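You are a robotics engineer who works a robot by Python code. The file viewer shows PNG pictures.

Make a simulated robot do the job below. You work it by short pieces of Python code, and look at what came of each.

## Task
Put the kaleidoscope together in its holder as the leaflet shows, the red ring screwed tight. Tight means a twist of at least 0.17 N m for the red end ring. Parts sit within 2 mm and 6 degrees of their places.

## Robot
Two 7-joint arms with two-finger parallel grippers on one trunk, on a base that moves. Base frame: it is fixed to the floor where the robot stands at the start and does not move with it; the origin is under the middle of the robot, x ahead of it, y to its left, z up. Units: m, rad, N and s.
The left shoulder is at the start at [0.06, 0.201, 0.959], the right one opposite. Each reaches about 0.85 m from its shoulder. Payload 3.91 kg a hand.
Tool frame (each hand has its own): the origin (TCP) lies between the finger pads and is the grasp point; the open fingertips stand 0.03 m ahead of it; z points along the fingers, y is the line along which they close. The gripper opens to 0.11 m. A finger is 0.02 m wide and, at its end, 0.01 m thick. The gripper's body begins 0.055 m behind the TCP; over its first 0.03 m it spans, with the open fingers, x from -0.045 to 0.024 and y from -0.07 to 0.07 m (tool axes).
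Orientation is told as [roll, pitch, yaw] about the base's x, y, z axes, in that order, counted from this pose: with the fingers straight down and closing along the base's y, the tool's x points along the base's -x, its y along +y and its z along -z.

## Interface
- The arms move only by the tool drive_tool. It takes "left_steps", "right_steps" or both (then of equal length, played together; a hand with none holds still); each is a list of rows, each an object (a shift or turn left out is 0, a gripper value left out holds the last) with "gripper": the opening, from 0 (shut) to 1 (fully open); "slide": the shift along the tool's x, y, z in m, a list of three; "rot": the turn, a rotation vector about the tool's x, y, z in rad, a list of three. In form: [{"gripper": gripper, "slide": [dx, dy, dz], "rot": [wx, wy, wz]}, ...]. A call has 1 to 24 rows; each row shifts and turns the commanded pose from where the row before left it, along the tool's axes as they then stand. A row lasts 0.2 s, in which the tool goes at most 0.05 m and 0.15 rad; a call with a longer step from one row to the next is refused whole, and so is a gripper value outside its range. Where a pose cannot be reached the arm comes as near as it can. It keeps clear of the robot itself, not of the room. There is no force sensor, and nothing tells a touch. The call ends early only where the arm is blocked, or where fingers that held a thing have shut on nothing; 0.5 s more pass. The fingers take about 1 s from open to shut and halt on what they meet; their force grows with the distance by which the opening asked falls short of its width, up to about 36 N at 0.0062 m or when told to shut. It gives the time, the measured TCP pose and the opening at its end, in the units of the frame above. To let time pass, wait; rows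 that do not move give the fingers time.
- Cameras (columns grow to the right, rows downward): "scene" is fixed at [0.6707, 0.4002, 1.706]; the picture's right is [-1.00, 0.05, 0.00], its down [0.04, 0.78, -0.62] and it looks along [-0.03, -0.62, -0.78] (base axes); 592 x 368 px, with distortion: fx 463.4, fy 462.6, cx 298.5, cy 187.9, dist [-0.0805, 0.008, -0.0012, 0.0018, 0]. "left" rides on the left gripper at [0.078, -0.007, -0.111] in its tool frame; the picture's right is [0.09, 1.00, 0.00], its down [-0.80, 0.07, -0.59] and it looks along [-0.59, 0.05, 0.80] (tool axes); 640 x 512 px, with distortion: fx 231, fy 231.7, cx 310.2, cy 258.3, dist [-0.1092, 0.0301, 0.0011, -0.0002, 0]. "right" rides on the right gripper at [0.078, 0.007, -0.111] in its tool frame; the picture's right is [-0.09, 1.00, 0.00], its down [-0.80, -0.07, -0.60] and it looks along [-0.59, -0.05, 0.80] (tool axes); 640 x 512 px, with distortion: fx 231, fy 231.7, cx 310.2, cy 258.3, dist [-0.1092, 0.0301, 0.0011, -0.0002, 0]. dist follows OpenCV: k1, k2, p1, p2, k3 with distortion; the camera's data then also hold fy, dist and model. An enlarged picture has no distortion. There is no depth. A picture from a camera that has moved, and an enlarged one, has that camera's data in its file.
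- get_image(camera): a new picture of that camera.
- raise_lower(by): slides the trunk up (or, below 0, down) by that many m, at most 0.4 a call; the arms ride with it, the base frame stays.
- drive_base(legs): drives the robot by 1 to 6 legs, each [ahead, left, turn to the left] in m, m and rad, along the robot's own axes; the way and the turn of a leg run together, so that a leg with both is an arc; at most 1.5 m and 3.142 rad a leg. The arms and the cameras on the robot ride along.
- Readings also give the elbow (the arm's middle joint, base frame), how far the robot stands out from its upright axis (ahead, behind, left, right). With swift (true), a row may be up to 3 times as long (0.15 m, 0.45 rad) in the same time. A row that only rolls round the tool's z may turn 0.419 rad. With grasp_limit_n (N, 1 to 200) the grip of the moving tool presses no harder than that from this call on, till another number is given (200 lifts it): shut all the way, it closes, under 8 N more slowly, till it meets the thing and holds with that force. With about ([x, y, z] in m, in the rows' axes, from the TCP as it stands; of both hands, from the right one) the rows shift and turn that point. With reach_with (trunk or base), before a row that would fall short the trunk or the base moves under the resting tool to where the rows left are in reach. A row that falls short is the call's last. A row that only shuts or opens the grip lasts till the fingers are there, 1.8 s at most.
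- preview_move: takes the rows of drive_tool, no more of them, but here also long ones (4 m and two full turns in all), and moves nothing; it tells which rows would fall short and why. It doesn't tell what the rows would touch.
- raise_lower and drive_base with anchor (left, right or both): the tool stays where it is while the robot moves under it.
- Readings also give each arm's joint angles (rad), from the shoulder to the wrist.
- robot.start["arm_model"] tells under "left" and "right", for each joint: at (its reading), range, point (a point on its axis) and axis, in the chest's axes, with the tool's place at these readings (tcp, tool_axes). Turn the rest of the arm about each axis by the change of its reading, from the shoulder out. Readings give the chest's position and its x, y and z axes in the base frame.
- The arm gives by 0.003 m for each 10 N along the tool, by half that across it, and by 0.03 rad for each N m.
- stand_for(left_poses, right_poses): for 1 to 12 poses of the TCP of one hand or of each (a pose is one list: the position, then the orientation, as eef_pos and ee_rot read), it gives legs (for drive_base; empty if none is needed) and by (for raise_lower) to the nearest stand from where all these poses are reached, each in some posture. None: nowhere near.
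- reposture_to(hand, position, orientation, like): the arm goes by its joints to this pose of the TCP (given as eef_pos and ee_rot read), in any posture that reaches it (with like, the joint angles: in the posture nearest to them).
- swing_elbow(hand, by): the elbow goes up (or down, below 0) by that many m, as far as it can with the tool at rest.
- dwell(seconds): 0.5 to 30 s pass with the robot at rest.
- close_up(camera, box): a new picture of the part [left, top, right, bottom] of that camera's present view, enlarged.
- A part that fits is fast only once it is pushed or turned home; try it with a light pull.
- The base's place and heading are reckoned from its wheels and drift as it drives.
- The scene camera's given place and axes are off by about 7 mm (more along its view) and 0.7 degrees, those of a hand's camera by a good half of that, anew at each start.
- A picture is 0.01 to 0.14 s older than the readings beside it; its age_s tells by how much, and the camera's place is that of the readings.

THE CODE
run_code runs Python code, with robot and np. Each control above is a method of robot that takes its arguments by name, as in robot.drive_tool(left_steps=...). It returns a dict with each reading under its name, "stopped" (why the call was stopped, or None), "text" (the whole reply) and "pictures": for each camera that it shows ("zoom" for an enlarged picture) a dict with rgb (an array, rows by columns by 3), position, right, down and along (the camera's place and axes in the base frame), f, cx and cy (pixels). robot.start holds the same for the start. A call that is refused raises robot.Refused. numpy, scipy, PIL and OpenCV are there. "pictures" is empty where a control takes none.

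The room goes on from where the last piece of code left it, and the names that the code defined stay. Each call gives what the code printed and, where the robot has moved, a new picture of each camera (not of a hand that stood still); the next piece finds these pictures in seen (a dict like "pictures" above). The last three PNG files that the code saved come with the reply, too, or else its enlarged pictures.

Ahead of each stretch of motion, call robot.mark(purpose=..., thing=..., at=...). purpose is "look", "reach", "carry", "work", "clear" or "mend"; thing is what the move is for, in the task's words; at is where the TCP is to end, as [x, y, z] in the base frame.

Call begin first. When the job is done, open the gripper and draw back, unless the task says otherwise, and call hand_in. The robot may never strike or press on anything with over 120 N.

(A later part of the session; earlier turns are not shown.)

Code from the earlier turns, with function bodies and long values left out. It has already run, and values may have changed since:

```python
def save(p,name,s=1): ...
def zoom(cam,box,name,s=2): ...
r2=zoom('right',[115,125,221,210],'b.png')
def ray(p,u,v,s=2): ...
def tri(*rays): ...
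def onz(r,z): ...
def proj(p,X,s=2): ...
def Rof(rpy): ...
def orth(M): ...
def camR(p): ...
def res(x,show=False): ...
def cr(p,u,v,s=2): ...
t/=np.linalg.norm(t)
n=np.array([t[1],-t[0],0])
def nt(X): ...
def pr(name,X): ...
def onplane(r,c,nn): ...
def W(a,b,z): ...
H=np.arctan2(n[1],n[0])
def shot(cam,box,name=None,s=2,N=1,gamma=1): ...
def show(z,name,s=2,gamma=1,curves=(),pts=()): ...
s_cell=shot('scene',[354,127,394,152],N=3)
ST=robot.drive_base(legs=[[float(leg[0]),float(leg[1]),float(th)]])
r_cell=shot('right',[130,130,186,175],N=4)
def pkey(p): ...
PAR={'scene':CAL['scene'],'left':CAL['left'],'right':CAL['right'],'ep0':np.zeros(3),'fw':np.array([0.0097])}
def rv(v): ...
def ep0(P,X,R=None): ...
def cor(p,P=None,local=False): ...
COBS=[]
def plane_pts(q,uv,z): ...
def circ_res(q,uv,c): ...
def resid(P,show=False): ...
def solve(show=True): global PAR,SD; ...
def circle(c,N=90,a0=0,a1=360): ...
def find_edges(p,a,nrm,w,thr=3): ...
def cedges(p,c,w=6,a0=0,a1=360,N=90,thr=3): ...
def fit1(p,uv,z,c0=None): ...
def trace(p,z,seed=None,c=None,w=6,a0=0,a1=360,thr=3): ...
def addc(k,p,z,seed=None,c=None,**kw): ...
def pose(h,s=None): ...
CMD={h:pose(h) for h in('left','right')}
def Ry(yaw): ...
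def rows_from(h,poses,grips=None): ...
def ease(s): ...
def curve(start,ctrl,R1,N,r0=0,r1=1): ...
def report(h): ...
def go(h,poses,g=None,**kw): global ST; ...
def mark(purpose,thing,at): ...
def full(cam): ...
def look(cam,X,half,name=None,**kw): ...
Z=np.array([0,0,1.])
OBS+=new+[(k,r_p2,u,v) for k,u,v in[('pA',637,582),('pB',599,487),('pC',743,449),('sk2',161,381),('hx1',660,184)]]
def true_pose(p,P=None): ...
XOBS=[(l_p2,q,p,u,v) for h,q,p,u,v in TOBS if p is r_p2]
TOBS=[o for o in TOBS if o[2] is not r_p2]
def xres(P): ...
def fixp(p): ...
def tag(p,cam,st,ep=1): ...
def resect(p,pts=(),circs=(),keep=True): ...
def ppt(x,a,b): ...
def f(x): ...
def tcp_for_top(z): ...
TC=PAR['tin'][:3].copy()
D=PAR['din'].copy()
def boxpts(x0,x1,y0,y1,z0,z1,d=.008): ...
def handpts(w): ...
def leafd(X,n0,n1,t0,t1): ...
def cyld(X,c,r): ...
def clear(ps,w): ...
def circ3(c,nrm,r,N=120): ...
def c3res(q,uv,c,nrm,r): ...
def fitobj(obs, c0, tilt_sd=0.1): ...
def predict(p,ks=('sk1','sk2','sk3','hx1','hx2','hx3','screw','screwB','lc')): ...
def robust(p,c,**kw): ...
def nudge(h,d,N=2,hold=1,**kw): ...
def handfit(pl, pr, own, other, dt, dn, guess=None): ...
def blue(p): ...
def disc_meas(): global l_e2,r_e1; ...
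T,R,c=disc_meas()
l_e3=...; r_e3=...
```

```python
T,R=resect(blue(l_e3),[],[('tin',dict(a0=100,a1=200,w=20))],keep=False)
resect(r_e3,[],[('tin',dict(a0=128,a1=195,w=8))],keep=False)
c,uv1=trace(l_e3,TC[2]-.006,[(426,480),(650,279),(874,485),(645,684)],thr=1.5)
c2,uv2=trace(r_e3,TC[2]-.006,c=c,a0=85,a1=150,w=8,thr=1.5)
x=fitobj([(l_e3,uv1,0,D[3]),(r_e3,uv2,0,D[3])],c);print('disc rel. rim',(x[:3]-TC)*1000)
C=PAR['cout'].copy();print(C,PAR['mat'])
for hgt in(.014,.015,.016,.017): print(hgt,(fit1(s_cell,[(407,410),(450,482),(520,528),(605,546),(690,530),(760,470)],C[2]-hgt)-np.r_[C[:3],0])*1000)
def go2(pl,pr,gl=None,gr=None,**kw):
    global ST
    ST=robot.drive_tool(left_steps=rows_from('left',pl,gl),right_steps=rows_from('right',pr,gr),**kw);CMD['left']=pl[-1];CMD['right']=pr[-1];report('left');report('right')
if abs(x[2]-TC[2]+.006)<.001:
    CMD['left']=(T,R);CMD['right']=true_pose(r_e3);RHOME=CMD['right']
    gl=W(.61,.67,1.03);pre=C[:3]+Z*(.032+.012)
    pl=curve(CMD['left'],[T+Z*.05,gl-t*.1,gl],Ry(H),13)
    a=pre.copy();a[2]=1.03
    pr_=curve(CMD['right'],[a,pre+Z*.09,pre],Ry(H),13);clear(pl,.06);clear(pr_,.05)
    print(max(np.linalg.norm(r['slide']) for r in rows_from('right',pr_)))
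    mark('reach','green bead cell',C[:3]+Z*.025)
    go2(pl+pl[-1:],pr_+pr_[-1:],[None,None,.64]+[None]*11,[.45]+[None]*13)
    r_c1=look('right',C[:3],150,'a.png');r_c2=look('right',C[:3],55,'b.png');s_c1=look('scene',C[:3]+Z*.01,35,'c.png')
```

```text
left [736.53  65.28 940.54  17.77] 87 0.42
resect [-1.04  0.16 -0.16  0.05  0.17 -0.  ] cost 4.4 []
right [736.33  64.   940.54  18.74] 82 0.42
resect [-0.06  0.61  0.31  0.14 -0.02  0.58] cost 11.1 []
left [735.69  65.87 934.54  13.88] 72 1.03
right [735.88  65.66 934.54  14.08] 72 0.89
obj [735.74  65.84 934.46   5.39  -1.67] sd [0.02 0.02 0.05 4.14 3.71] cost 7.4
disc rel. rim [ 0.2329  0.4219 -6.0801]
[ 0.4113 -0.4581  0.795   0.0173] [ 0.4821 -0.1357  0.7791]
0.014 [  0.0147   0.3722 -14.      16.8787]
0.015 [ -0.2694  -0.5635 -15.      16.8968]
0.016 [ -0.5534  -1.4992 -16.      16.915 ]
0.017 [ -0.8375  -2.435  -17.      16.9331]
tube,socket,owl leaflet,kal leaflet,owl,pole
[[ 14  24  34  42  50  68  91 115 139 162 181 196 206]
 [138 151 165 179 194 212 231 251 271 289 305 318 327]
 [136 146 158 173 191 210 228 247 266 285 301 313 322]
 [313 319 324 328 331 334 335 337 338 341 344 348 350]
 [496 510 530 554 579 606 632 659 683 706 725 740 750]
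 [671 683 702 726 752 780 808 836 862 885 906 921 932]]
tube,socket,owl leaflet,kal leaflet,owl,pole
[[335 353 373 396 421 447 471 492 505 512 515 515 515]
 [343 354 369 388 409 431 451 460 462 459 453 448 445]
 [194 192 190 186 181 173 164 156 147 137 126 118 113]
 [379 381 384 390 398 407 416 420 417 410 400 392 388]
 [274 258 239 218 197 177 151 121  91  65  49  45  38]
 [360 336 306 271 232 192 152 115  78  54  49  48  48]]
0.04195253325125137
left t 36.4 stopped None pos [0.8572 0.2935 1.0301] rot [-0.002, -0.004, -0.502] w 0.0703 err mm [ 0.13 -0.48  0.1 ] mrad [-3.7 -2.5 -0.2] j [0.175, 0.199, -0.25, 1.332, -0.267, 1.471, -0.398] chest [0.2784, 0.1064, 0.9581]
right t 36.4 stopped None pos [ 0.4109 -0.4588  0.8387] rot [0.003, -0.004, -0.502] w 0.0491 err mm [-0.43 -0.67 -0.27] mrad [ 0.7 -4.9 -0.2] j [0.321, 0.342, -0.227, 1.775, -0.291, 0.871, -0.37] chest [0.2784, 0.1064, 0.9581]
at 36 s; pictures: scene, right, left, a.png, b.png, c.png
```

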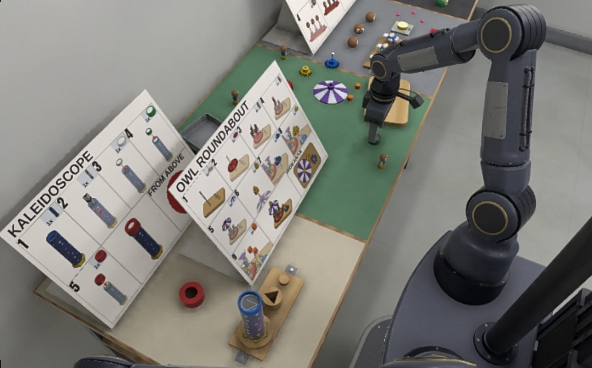

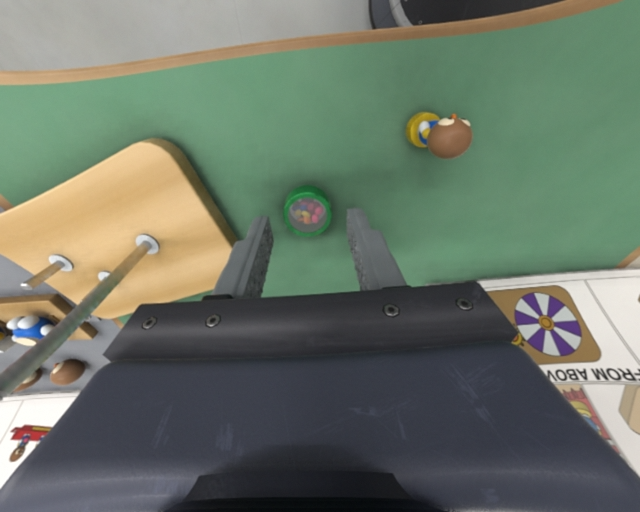

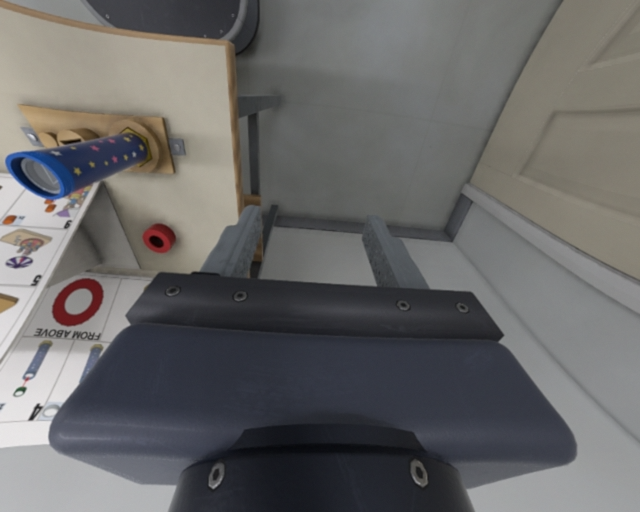

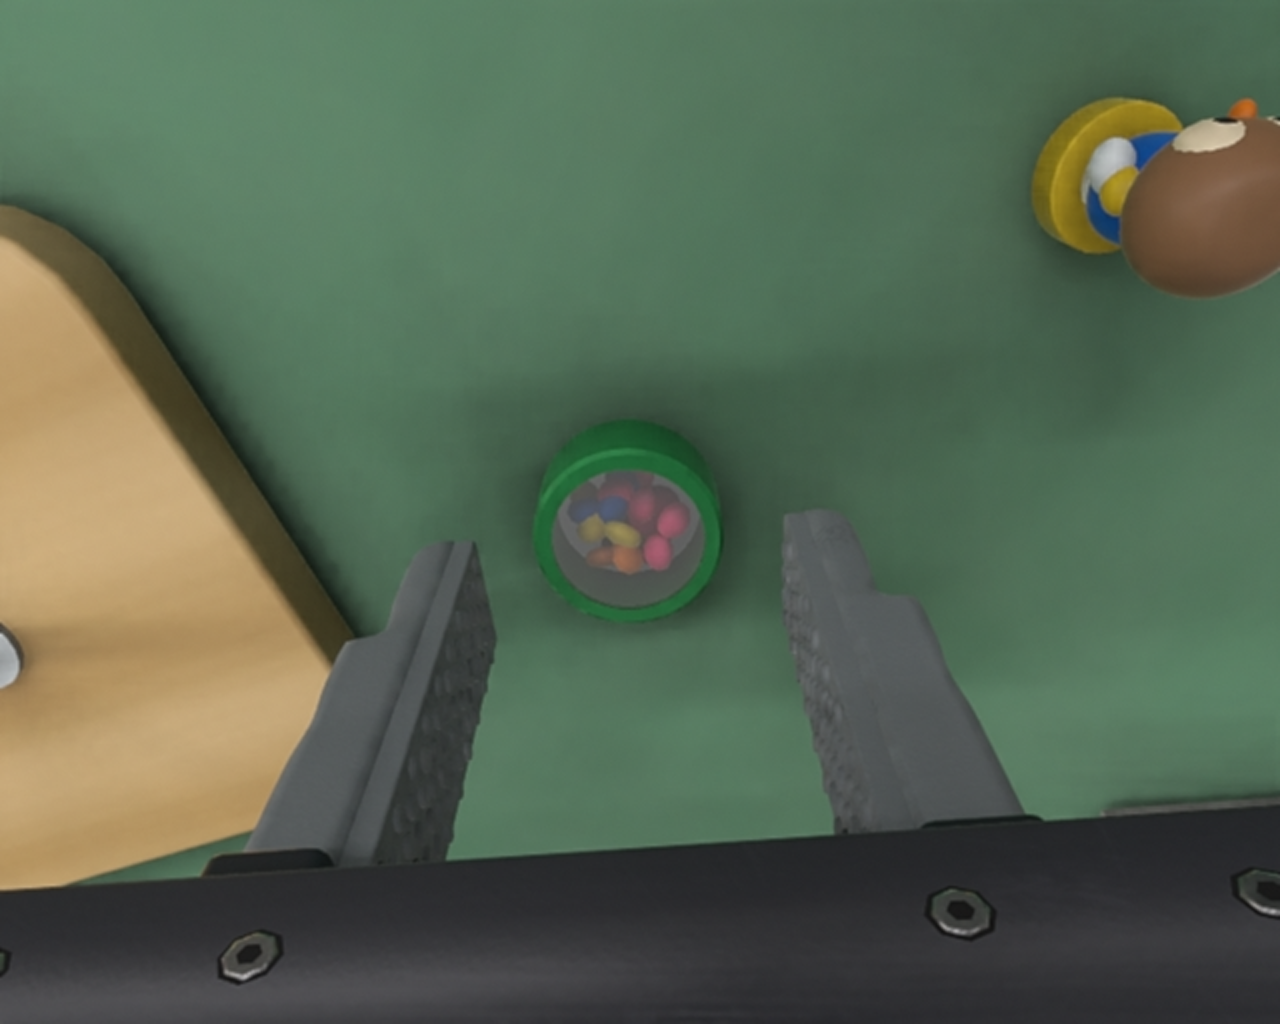

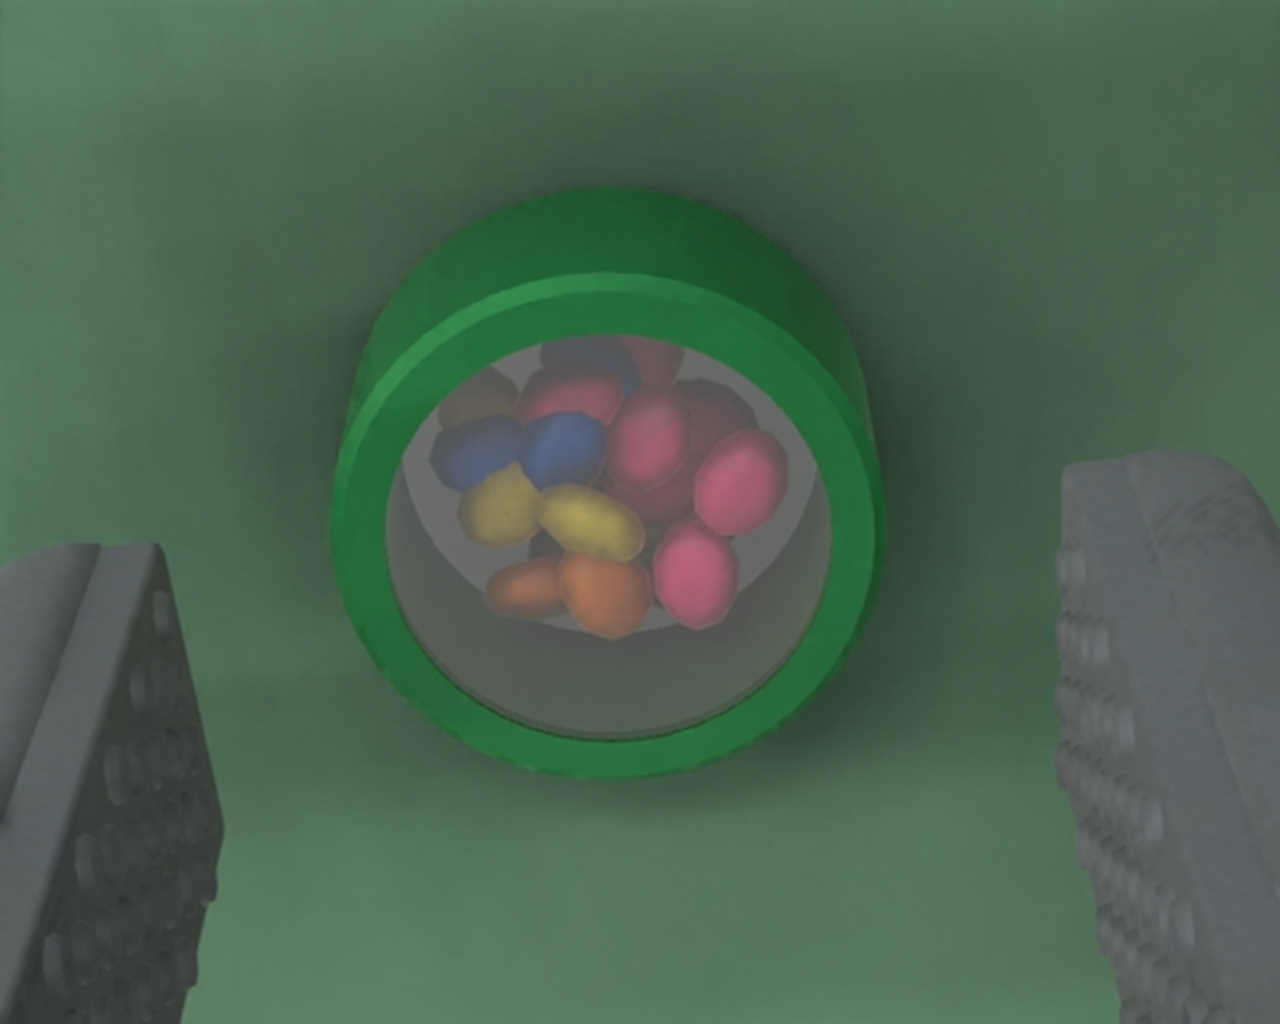

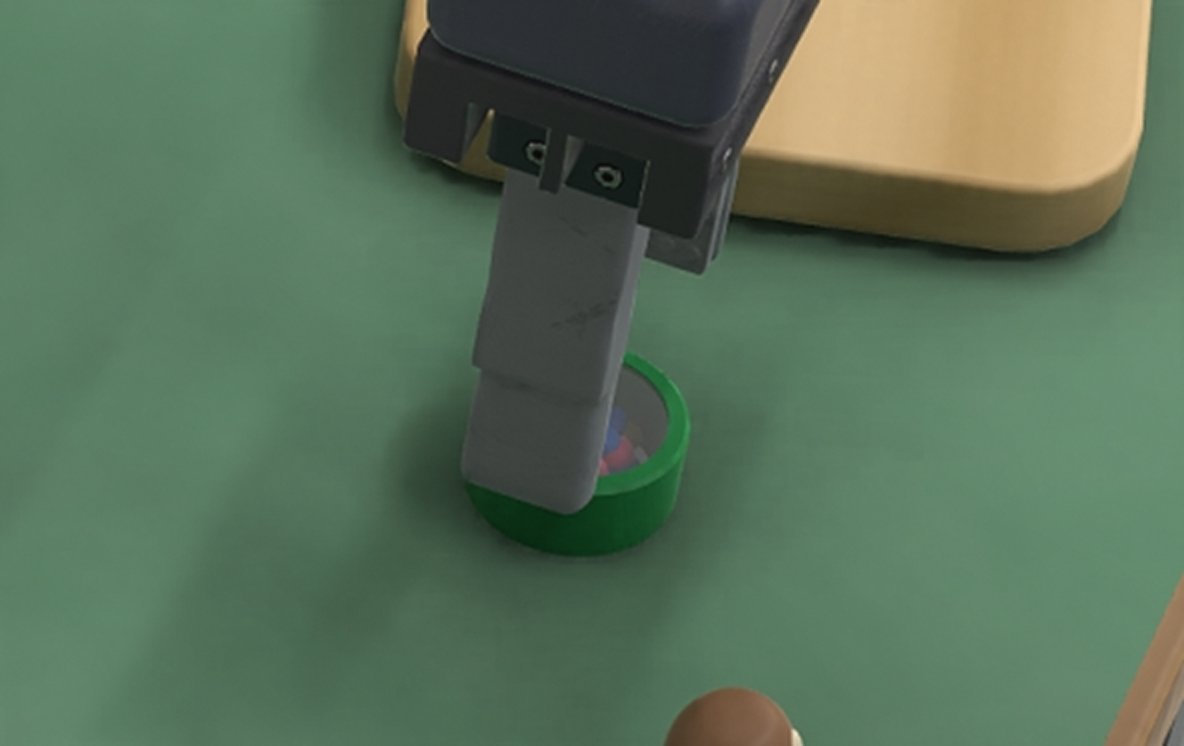

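```python
zc_=C[2]+.0007
c=addc('cin',s_cell,zc_,[(460,285),(598,188),(763,312),(625,408)])
addc('cin',r_cell,zc_,[(446,460),(555,354),(803,605),(690,713)])
addc('cin',r2,zc_,c=c,w=8)
addc('cin',r_c2,zc_,[(385,535),(607,335),(832,530),(608,741)])
OBS+=[('lc2',r_c1,1103,815)]
solve(False);print(PAR['cin'],PAR['tin'],PAR['din'])
T,R=true_pose(r_c2);print(T,CMD['right'][0],'cell in tool',R.T@(PAR['cin'][:3]-T)*1000)
X,e=tri(cr(s_c1,703,274),cr(r_c2,159,543));print('tip in tool',R.T@(X-T)*1000,e)
shot('left',[0,265,130,430],'a.png',N=2);l_s1=look('left',TC,50,'b.png');l_s2=shot('left',[0,85,260,285],'c.png',N=3);predict(l_s2)
```

```text
scene [ 411.28 -458.29  795.67   13.9 ] 89 0.4
right [ 411.68 -458.64  795.67   13.9 ] 90 0.23
right [ 411.41 -458.33  795.67   13.88] 90 0.33
right [ 411.29 -460.49  795.67   13.67] 87 0.5
chi2 197.56592502723606 2283 327
scene [ -1.66   5.03  -3.98 -13.77   8.26   0.22] [0.95 0.98 1.09 1.01 1.01 1.09]
left [-1.82  3.28  3.13  0.74 -1.69  1.25] [0.22 0.21 0.26 1.2  1.22 1.01]
right [ 0.8   0.05  9.26 -5.14 -1.93  3.24] [0.25 0.24 0.32 1.29 1.22 1.09]
ep0 [-0.34  0.93 -0.38] [0.56 0.92 1.45]
fw [9.5] [0.08]
('right', array([ 0.4142, -0.1624,  1.1017])) [-0.35 -0.61 -0.1   0.96 -0.24  0.1 ] [0.44 0.5  0.37 1.06 1.13 1.24]
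('left', array([0.4105, 0.1753, 1.0959])) [-0.82 -0.35 -0.19 -0.47  1.28 -1.65] [0.55 0.61 0.56 1.03 1.12 1.16]
('left', array([0.7199, 0.0584, 1.0961])) [ 0.26 -0.19 -0.08  0.49 -0.8   1.34] [0.32 0.33 0.33 0.79 0.8  0.8 ]
('right', array([ 0.5587, -0.2377,  1.1017])) [ 0.17 -0.77 -0.27 -0.04  0.23 -0.27] [0.38 0.36 0.31 0.92 0.97 1.  ]
('left', array([0.6994, 0.0043, 0.9536])) [ 0.34 -0.02  0.57  0.37  0.12 -1.25] [0.3  0.29 0.33 0.98 0.99 0.98]
('right', array([ 0.5583, -0.2377,  1.1018])) [ 0.17 -0.75  0.24 -0.6   0.77 -0.46] [0.51 0.47 0.51 1.05 1.2  1.25]
('left', array([0.7354, 0.0685, 1.0985])) [-0.13  0.98  0.75  0.41  0.5  -0.11] [0.34 0.34 0.44 0.86 0.88 1.08]
('left', array([0.7384, 0.0683, 1.0718])) [-0.62  0.35 -0.17  0.03 -0.66  0.25] [0.33 0.34 0.43 0.86 0.89 1.08]
('right', array([ 0.5584, -0.2376,  1.1018])) [ 0.18 -0.38 -0.35 -0.55  0.18 -0.59] [0.53 0.48 0.46 1.03 1.13 1.26]
('left', array([0.737 , 0.068 , 0.9721])) [-0.  0.  0.  0. -0. -0.] [0.7 0.7 0.7 1.5 1.5 1.5]
('left', array([ 0.6786, -0.0448,  0.8441])) [ 0.25 -0.39  0.01 -0.53 -0.75  1.05] [0.33 0.32 0.41 1.43 1.41 1.22]
('right', array([ 0.5587, -0.2391,  1.1014])) [ 0.  0. -0.  0.  0. -0.] [0.7 0.7 0.7 1.5 1.5 1.5]
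('left', array([ 0.6779, -0.0468,  0.8278])) [-0. -0. -0. -0.  0.  0.] [0.7 0.7 0.7 1.5 1.5 1.5]
('left', array([0.7374, 0.0678, 0.9764])) [-0. -0. -0. -0. -0.  0.] [0.7 0.7 0.7 1.5 1.5 1.5]
('right', array([ 0.559 , -0.2388,  1.1014])) [-0.  0.  0.  0.  0.  0.] [0.7 0.7 0.7 1.5 1.5 1.5]
('left', array([0.734 , 0.0672, 0.9738])) [ 0. -0.  0.  0.  0.  0.] [0.7 0.7 0.7 1.5 1.5 1.5]
('right', array([ 0.5587, -0.2388,  1.1016])) [-0.  0.  0.  0. -0.  0.] [0.7 0.7 0.7 1.5 1.5 1.5]
('left', array([0.7355, 0.0656, 0.9728])) [-0. -0. -0.  0.  0. -0.] [0.7 0.7 0.7 1.5 1.5 1.5]
('right', array([ 0.5587, -0.2388,  1.1015])) [-0.  0.  0.  0.  0.  0.] [0.7 0.7 0.7 1.5 1.5 1.5]
('left', array([0.7354, 0.0659, 0.9728])) [-0. -0. -0.  0.  0. -0.] [0.7 0.7 0.7 1.5 1.5 1.5]
('right', array([ 0.5591, -0.2389,  1.1012])) [-0.  0.  0.  0.  0.  0.] [0.7 0.7 0.7 1.5 1.5 1.5]
('left', array([0.7355, 0.0649, 0.9721])) [-0.  0.  0.  0.  0.  0.] [0.7 0.7 0.7 1.5 1.5 1.5]
('left', array([0.734 , 0.0643, 0.9726])) [-0.  0.  0. -0. -0. -0.] [0.7 0.7 0.7 1.5 1.5 1.5]
('right', array([ 0.5589, -0.2387,  1.1015])) [-0.  0.  0.  0.  0.  0.] [0.7 0.7 0.7 1.5 1.5 1.5]
('left', array([0.735 , 0.0665, 0.9732])) [-0.  0.  0. -0. -0.  0.] [0.7 0.7 0.7 1.5 1.5 1.5]
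('right', array([ 0.5589, -0.2388,  1.1015])) [-0.  0.  0.  0.  0.  0.] [0.7 0.7 0.7 1.5 1.5 1.5]
('left', array([0.735 , 0.0664, 0.9732])) [-0.  0.  0. -0. -0.  0.] [0.7 0.7 0.7 1.5 1.5 1.5]
('right', array([ 0.559 , -0.2388,  1.1015])) [-0.  0.  0.  0.  0.  0.] [0.7 0.7 0.7 1.5 1.5 1.5]
('left', array([0.736 , 0.0659, 0.9722])) [-0.  0.  0. -0. -0.  0.] [0.7 0.7 0.7 1.5 1.5 1.5]
('left', array([0.7358, 0.0654, 0.9726])) [-0.  0. -0.  0.  0. -0.] [0.7 0.7 0.7 1.5 1.5 1.5]
('right', array([ 0.5589, -0.2388,  1.1014])) [-0.  0.  0.  0. -0.  0.] [0.7 0.7 0.7 1.5 1.5 1.5]
('right', array([ 0.4115, -0.4595,  0.8393])) [-0.64  1.15  0.96  0.28 -0.56  0.74] [0.52 0.5  0.49 1.45 1.41 1.4 ]
[ 0.4117 -0.4601  0.794   0.0139] [0.7357 0.0657 0.94   0.0179] [ 0.678  -0.045   0.804   0.0139]
[ 0.4109 -0.4583  0.8402] [ 0.4113 -0.4581  0.839 ] cell in tool [-1.4244 -1.2396 46.2754]
tip in tool [  8.3594 -25.6263  31.9337] [0.2, 0.2]
{'sk1': (385.0, 280.0), 'sk2': (277.0, 292.0), 'sk3': (404.0, 394.0), 'hx1': (626.0, 233.0), 'hx2': (729.0, 296.0), 'hx3': (560.0, 279.0), 'screw': (149.0, 278.0), 'screwB': (881.0, 350.0), 'lc': (497.0, 493.0)}
at 36 s; pictures: a.png, b.png, c.png
```

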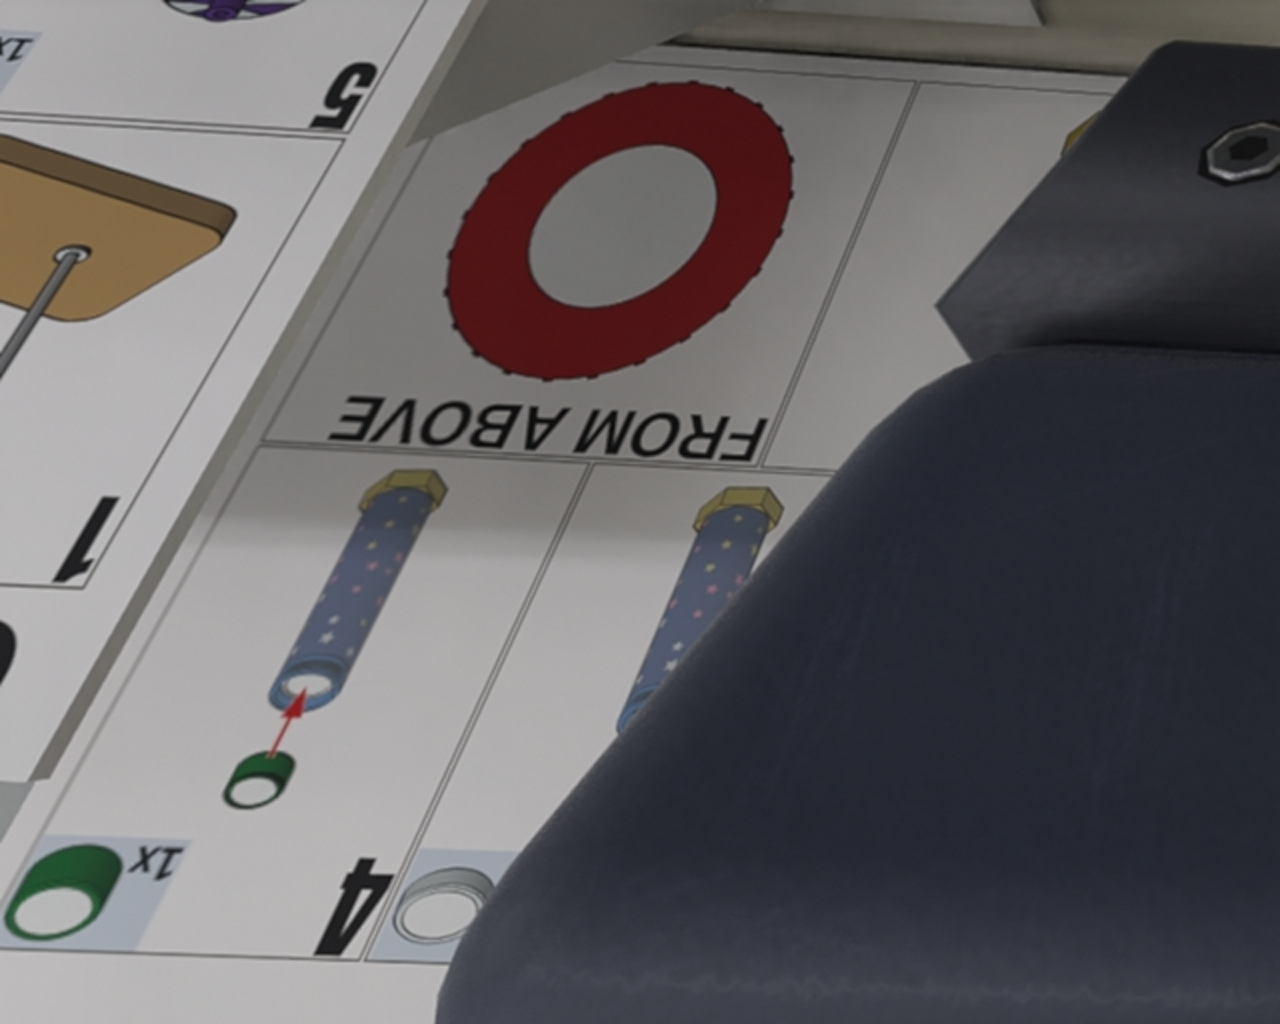

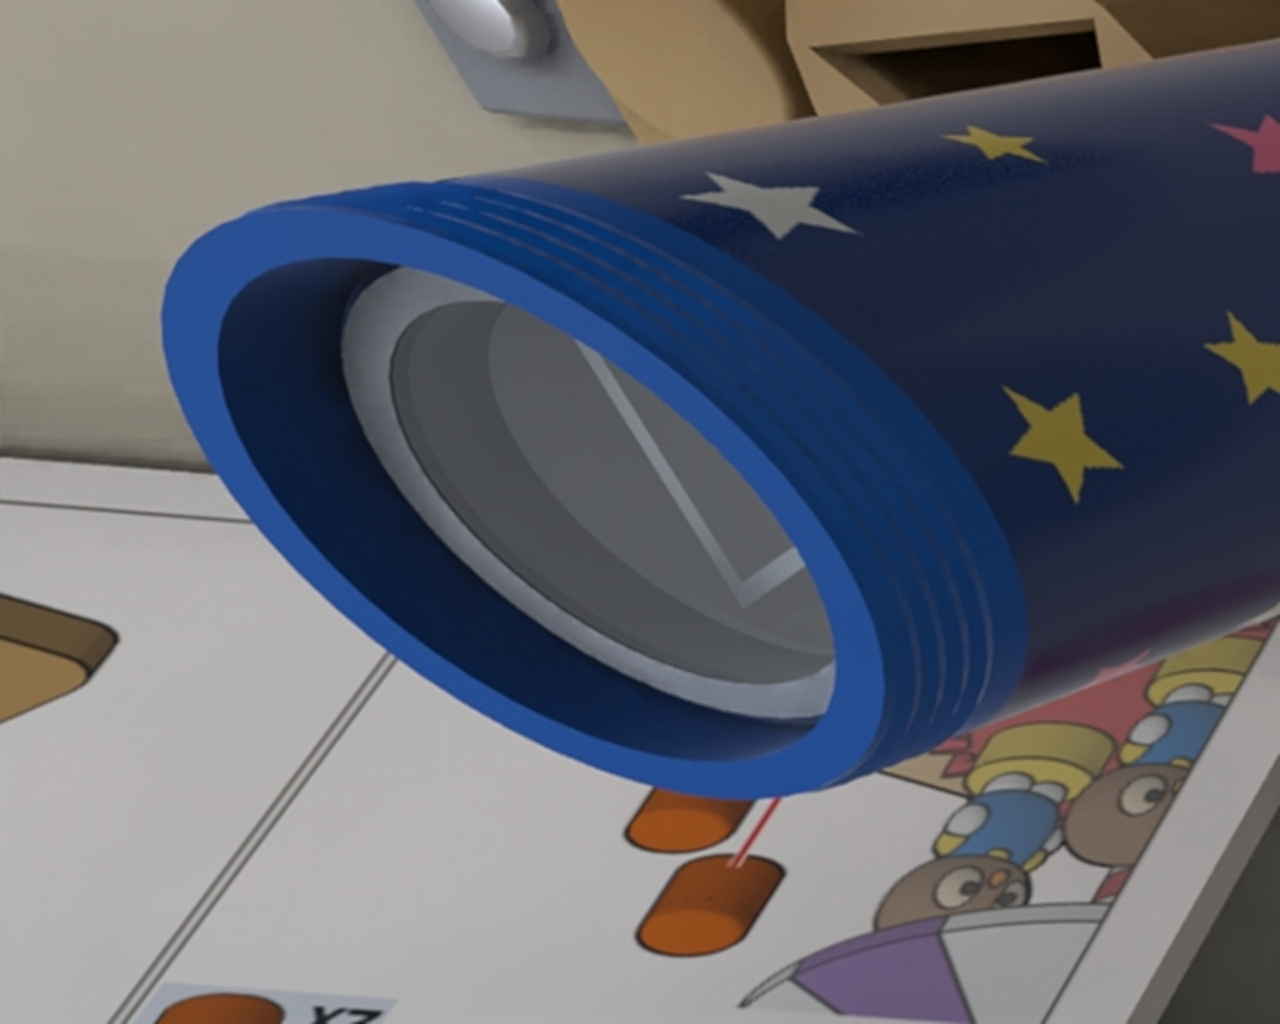

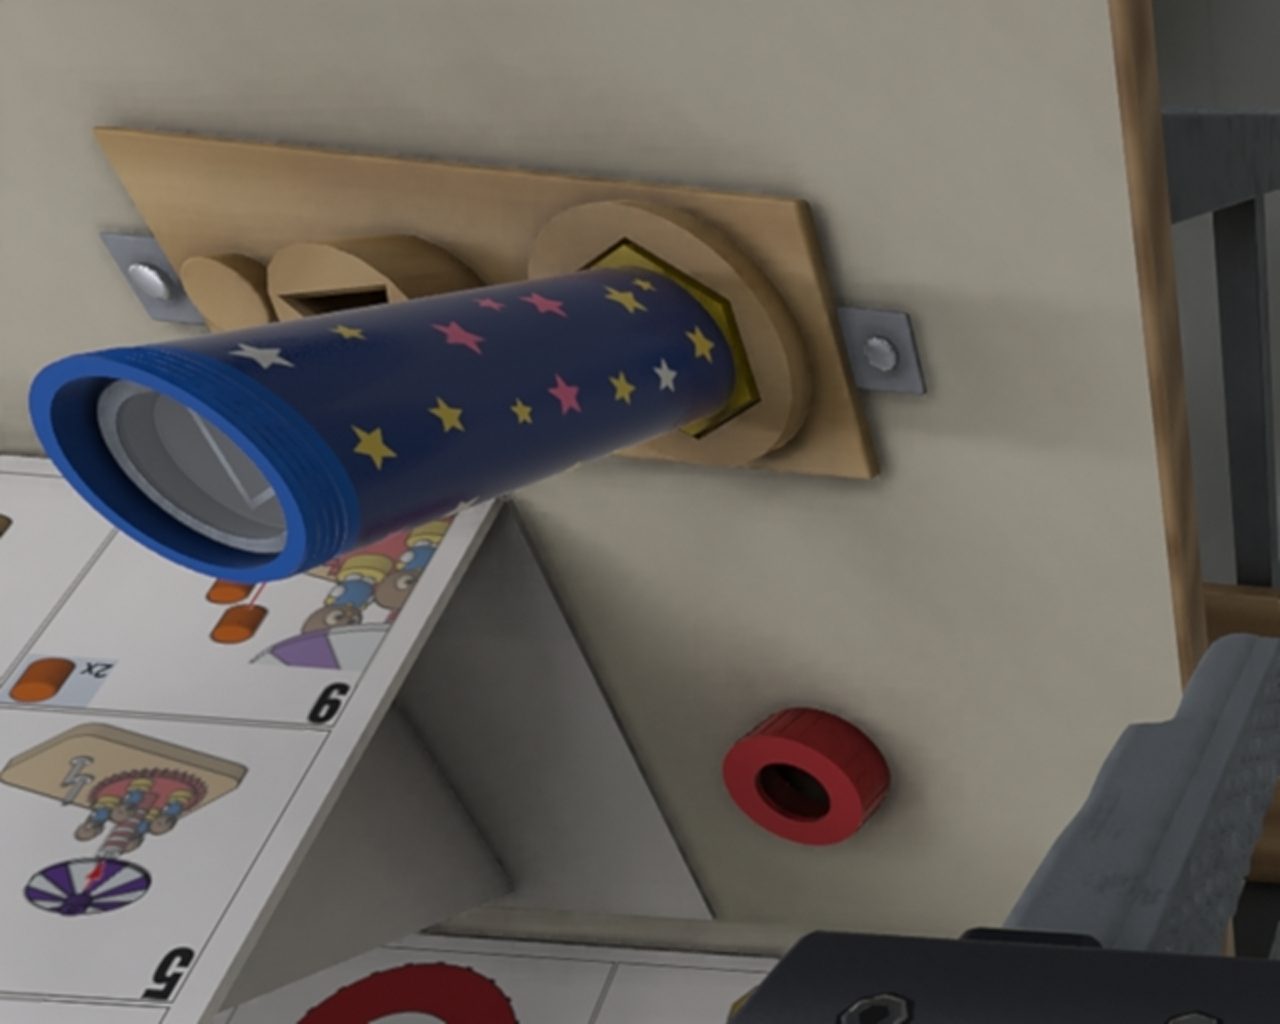

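```python
used={pkey(o[1]) for o in OBS}|{pkey(o[1]) for o in COBS}
for k in [k for k in PAR if isinstance(k,tuple) and k not in used]: del PAR[k]
OBS+=[('sk2',l_s2,276,294),('sk1',l_s2,384,283),('hx1',l_s2,625,237),('hx2',l_s2,729,300),('screwB',l_s2,880,354),('tab1',l_s2,101,233),('st3',l_s2,259,355)]
addc('tin',l_s1,PAR['tin'][2],c=PAR['tin'],w=14);addc('rout',l_s2,PAR['rout'][2],c=PAR['rout'],w=8)
TOBS=[(h,(q[0],q[1]+np.sign(q[1])*.0006,q[2]),p,u,v) for h,q,p,u,v in TOBS]
XOBS[:]=[(hp,(q[0],q[1]+np.sign(q[1])*.0006,q[2]),p,u,v) for hp,q,p,u,v in XOBS]+[(r_c2,(.01,-.02515,.03),s_c1,703,274)]
TOBS+=[('right',(.01,-.02515,.03),r_c2,159,543),('right',(.01,.02515,.03),r_c2,1063,466)]
solve(False);print(np.round(xres(PAR),1));TC=PAR['tin'][:3].copy();C=PAR['cin'].copy();print(TC,C,PAR['mat'],PAR['rout'])
T,R=true_pose(r_c2);print('cell in tool',R.T@(C[:3]-T)*1000)
X,e=tri(cr(s_c1,703,274),cr(r_c2,159,543));tipz=(R.T@(X-T))[2];print('tip in tool',R.T@(X-T)*1000,e)
CMD['right']=(T,R)
G=C[:3]+Z*(tipz-.0062);print((G-T)*1000)
ps=curve(CMD['right'],[G+Z*0.012,G],R,4)
go('right',ps+[ps[-1]],[None]*4+[0.0],grasp_limit_n=12)
r_c3=look('right',C[:3],55,'a.png');s_c2=look('scene',C[:3]+Z*.01,35,'b.png')
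c,uv=trace(r_c3,C[2],c=C,w=22)
T,R=r_c3['T']['right'];x=fitobj([(r_c3,uv,0,C[3])],c,.005);print('in tool',R.T@(x[:3]-T)*1000);show(r_c3,'a.png',curves=[circle(c,50)])
```

```text
left [736.55  64.73 940.    17.91] 85 0.57
left [871.5  -21.76 802.39  25.36] 81 0.49
chi2 200.8538425030422 2349 207
scene [ -1.38   4.61  -4.38 -13.56   8.66   0.85] [0.82 0.81 0.85 0.82 0.87 0.95]
left [-1.81  3.42  1.49  0.04 -1.95  1.55] [0.19 0.19 0.26 1.09 1.03 0.9 ]
right [ 0.84 -0.1   7.93 -5.85 -1.82  3.73] [0.19 0.21 0.24 1.23 1.12 0.98]
ep0 [-1.08  1.02 -0.58] [0.53 0.89 1.43]
fw [9.51] [0.08]
('right', array([ 0.4142, -0.1624,  1.1017])) [ 0.31 -0.63 -0.12  0.9  -0.76  0.37] [0.43 0.49 0.35 1.05 1.12 1.24]
('left', array([0.4105, 0.1753, 1.0959])) [-0.37 -0.17 -0.3  -0.1   1.   -0.93] [0.54 0.6  0.55 1.   1.1  1.15]
('left', array([0.7199, 0.0584, 1.0961])) [ 0.48 -0.4  -0.35  0.58 -0.23  1.07] [0.28 0.29 0.3  0.74 0.72 0.76]
('right', array([ 0.5587, -0.2377,  1.1017])) [ 0.06 -1.13 -0.12  0.25  0.5  -0.55] [0.37 0.35 0.3  0.91 0.97 0.97]
('left', array([0.6994, 0.0043, 0.9536])) [ 0.44  0.3   0.62  0.34  0.25 -1.51] [0.27 0.27 0.3  0.95 0.96 0.96]
('right', array([ 0.5583, -0.2377,  1.1018])) [ 0.25 -0.92  0.03 -0.44  0.74 -0.4 ] [0.51 0.46 0.51 1.05 1.2  1.25]
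('left', array([0.7354, 0.0685, 1.0985])) [ 0.02  0.78  0.64  0.45  0.83 -0.39] [0.3  0.3  0.43 0.82 0.84 1.07]
('left', array([0.7384, 0.0683, 1.0718])) [-0.45  0.12 -0.27  0.09 -0.32 -0.05] [0.29 0.29 0.41 0.82 0.84 1.06]
('right', array([ 0.5584, -0.2376,  1.1018])) [ 0.21 -0.58 -0.3  -0.41  0.4  -0.78] [0.52 0.48 0.46 1.03 1.13 1.26]
('left', array([ 0.6786, -0.0448,  0.8441])) [ 0.28  0.15 -0.01 -0.43 -0.74  1.07] [0.3  0.3  0.37 1.43 1.4  1.22]
('right', array([ 0.4115, -0.4595,  0.8393])) [-0.59  1.07  1.    0.2  -0.78  0.67] [0.49 0.48 0.47 1.45 1.4  1.39]
('left', array([0.8576, 0.2931, 1.0305])) [-0.7   0.57 -0.07 -0.33 -1.29 -0.13] [0.43 0.47 0.41 0.88 0.81 0.98]
[-0.7 -0.8  0.3  0.6  0.3 -1. ]
[0.7352 0.0657 0.9414] [ 0.4111 -0.4596  0.7953  0.0139] [ 0.4815 -0.1359  0.7795] [ 0.8705 -0.0211  0.804   0.0254]
cell in tool [-0.4962 -1.0893 44.9756]
tip in tool [  9.3092 -25.422   30.6136] [0.1, 0.1]
[  0.107   -1.208  -20.5616]
right t 39.1 stopped None pos [ 0.411  -0.46    0.8191] rot [0.002, 0.002, -0.503] w 0.0336 err mm [-0.05 -0.38 -0.62] mrad [ 3.   5.1 -1. ] j [0.337, 0.384, -0.232, 1.784, -0.29, 0.819, -0.374] chest [0.2784, 0.1064, 0.9581]
right [ 410.58 -460.3   795.31   13.95] 87 0.48
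obj [ 410.4  -460.18  795.7     1.99    3.03] sd [0.09 0.06 0.19 3.6  3.66] cost 2.1
in tool [-0.1411 -0.0818 24.0575]
at 39 s; pictures: scene, right, b.png, a.png
```

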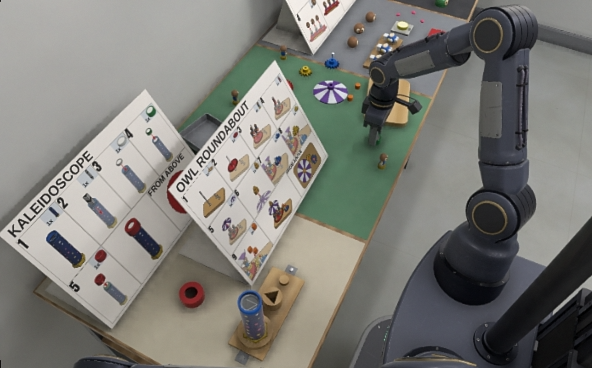

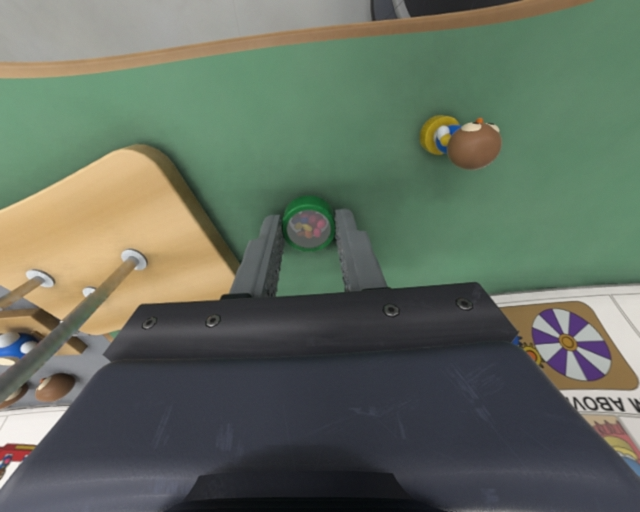

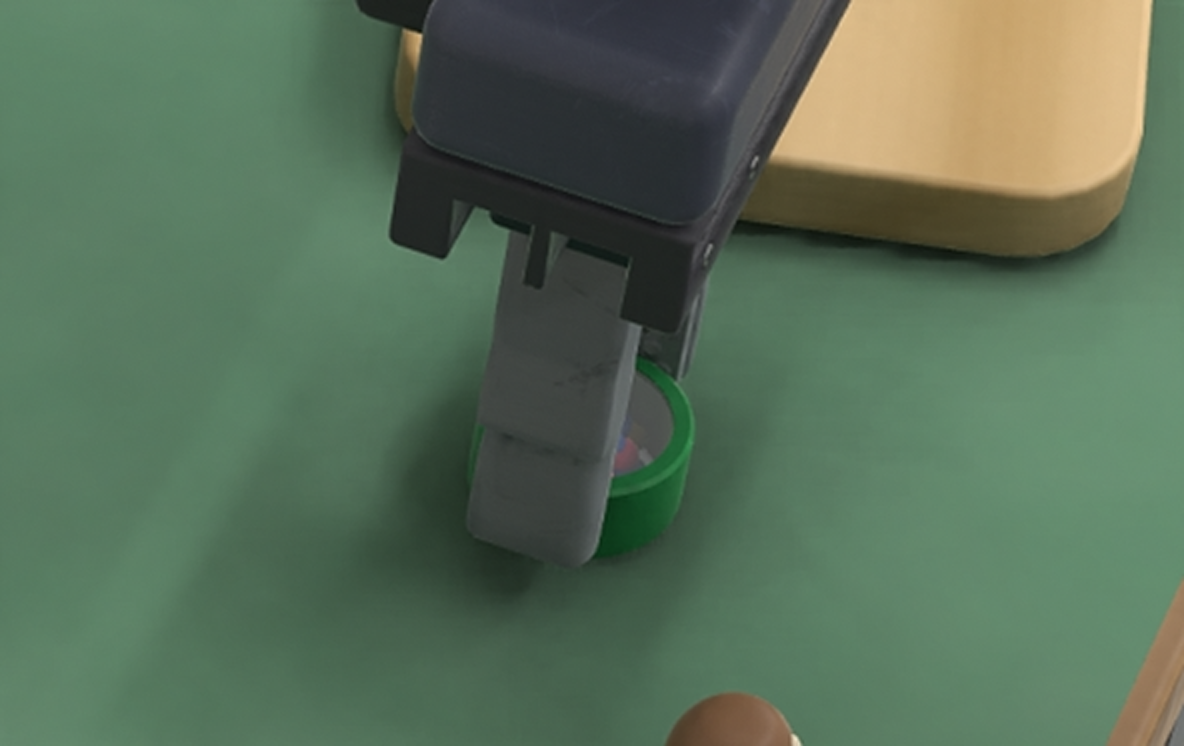

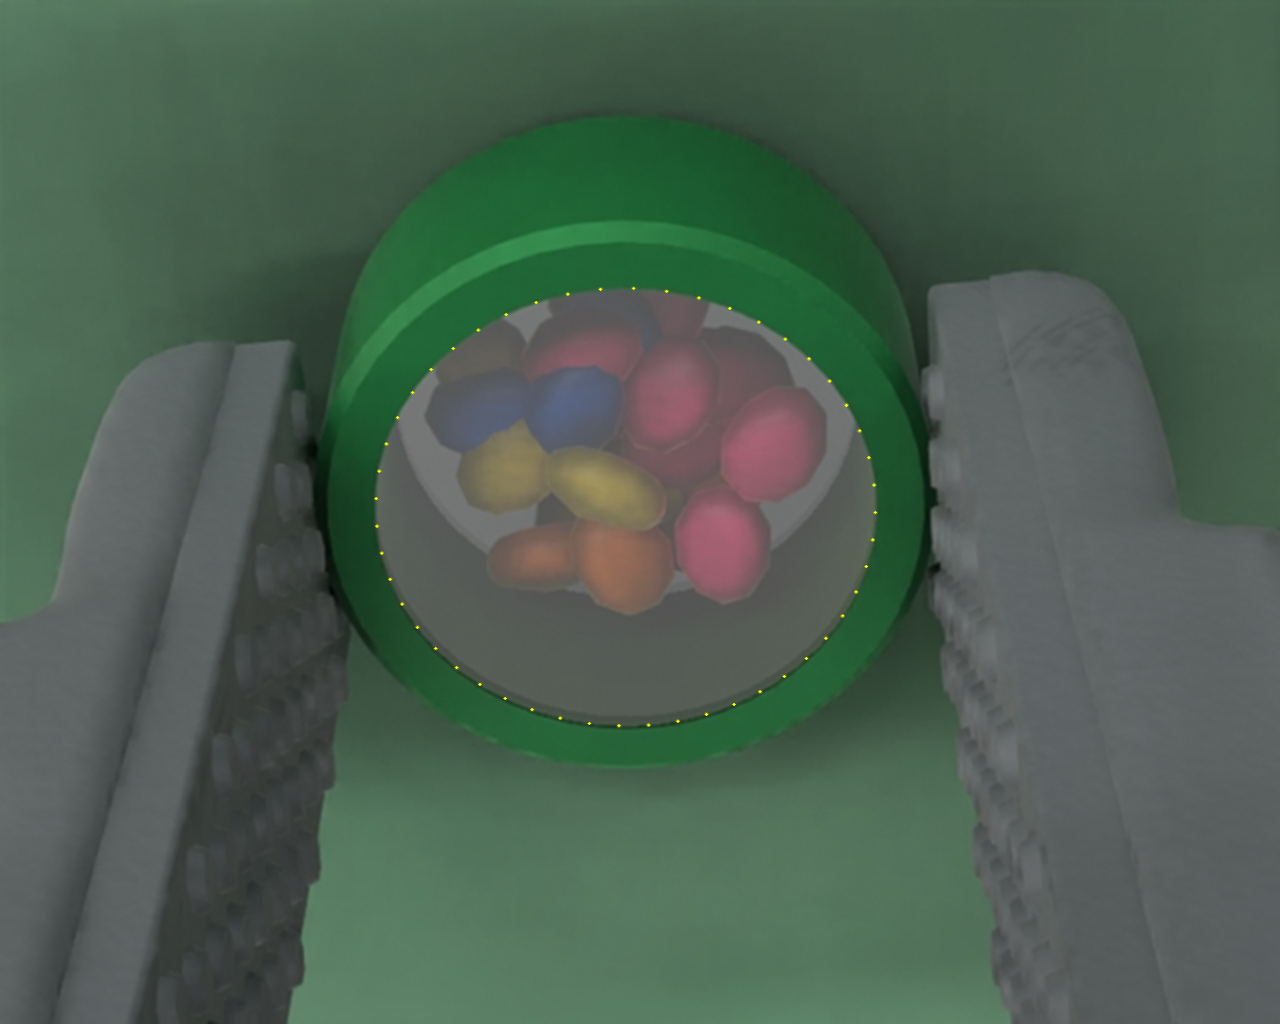

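```python
dt=R.T@(x[:3]-T);dn=R.T@Z
T0,R0_=CMD['right']
g=TC+Z*(.016+.007)-R0_@dt
a=T0.copy();a[2]=1.0
ps=curve(CMD['right'],[T0+Z*.12,a+t*.1,g+Z*.06-t*.2,g+Z*.07,g],R0_,22);clear(ps,.034)
rows=rows_from('right',ps);print(max(np.linalg.norm(r['slide']) for r in rows))
print([ (round(float(np.linalg.norm((p[0]-TC)[:2])),3),round(float(p[0][2]-.040-TC[2]),3)) for p in ps[-6:]])
print(robot.preview_move(right_steps=rows)['text'])
```

```text
tube,socket,owl leaflet,kal leaflet,owl,pole
[[517 513 505 490 468 441 410 376 342 306 271 238 208 175 139 107  80  61
   53  44  31  17]
 [445 446 443 435 422 404 382 360 332 300 271 243 220 203 192 187 187 184
  179 170 158 145]
 [114 120 124 126 128 132 139 145 149 152 155 156 157 158 158 157 155 153
  150 150 148 143]
 [387 391 394 394 390 384 373 361 350 343 340 341 342 342 342 341 340 337
  334 329 323 316]
 [ 43  47  47  54  70  90 106 127 154 186 221 258 296 334 370 404 433 457
  478 493 500 497]
 [ 47  50  59  74 101 135 173 214 255 298 341 384 426 467 507 544 578 609
  636 656 668 670]]
0.04350542924597964
[(0.101, 0.05), (0.069, 0.048), (0.041, 0.043), (0.018, 0.034), (0.004, 0.021), (0.0, 0.007)]
every row is in reach
at 39 s; pictures: scene
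```

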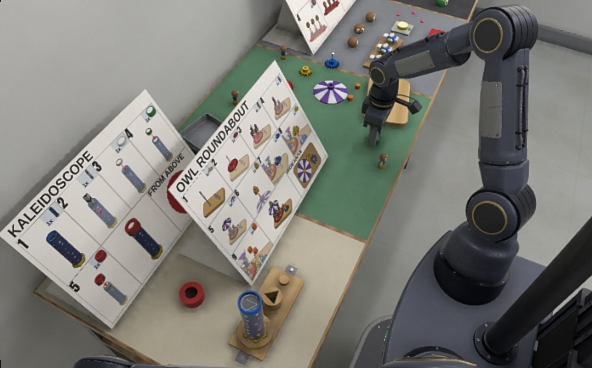

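```python
mark('carry','green bead cell',TC+Z*.034)
go('right',ps+ps[-1:]*2)
r_f1=look('right',TC+Z*.01,55,'a.png');l_f1=look('left',TC+Z*.005,50,'b.png');s_f1=look('scene',TC+Z*.01,35,'c.png')
```

```text
right t 44.7 stopped None pos [0.7359 0.0638 0.9874] rot [0.0, 0.002, -0.503] w 0.0336 err mm [ 0.89 -2.06 -1.04] mrad [ 1.3  6.1 -1. ] j [-0.81, 0.972, 0.187, 0.949, -0.358, 1.524, 0.998] chest [0.2798, 0.1071, 0.9579]
at 45 s; pictures: scene, right, a.png, b.png, c.png
```

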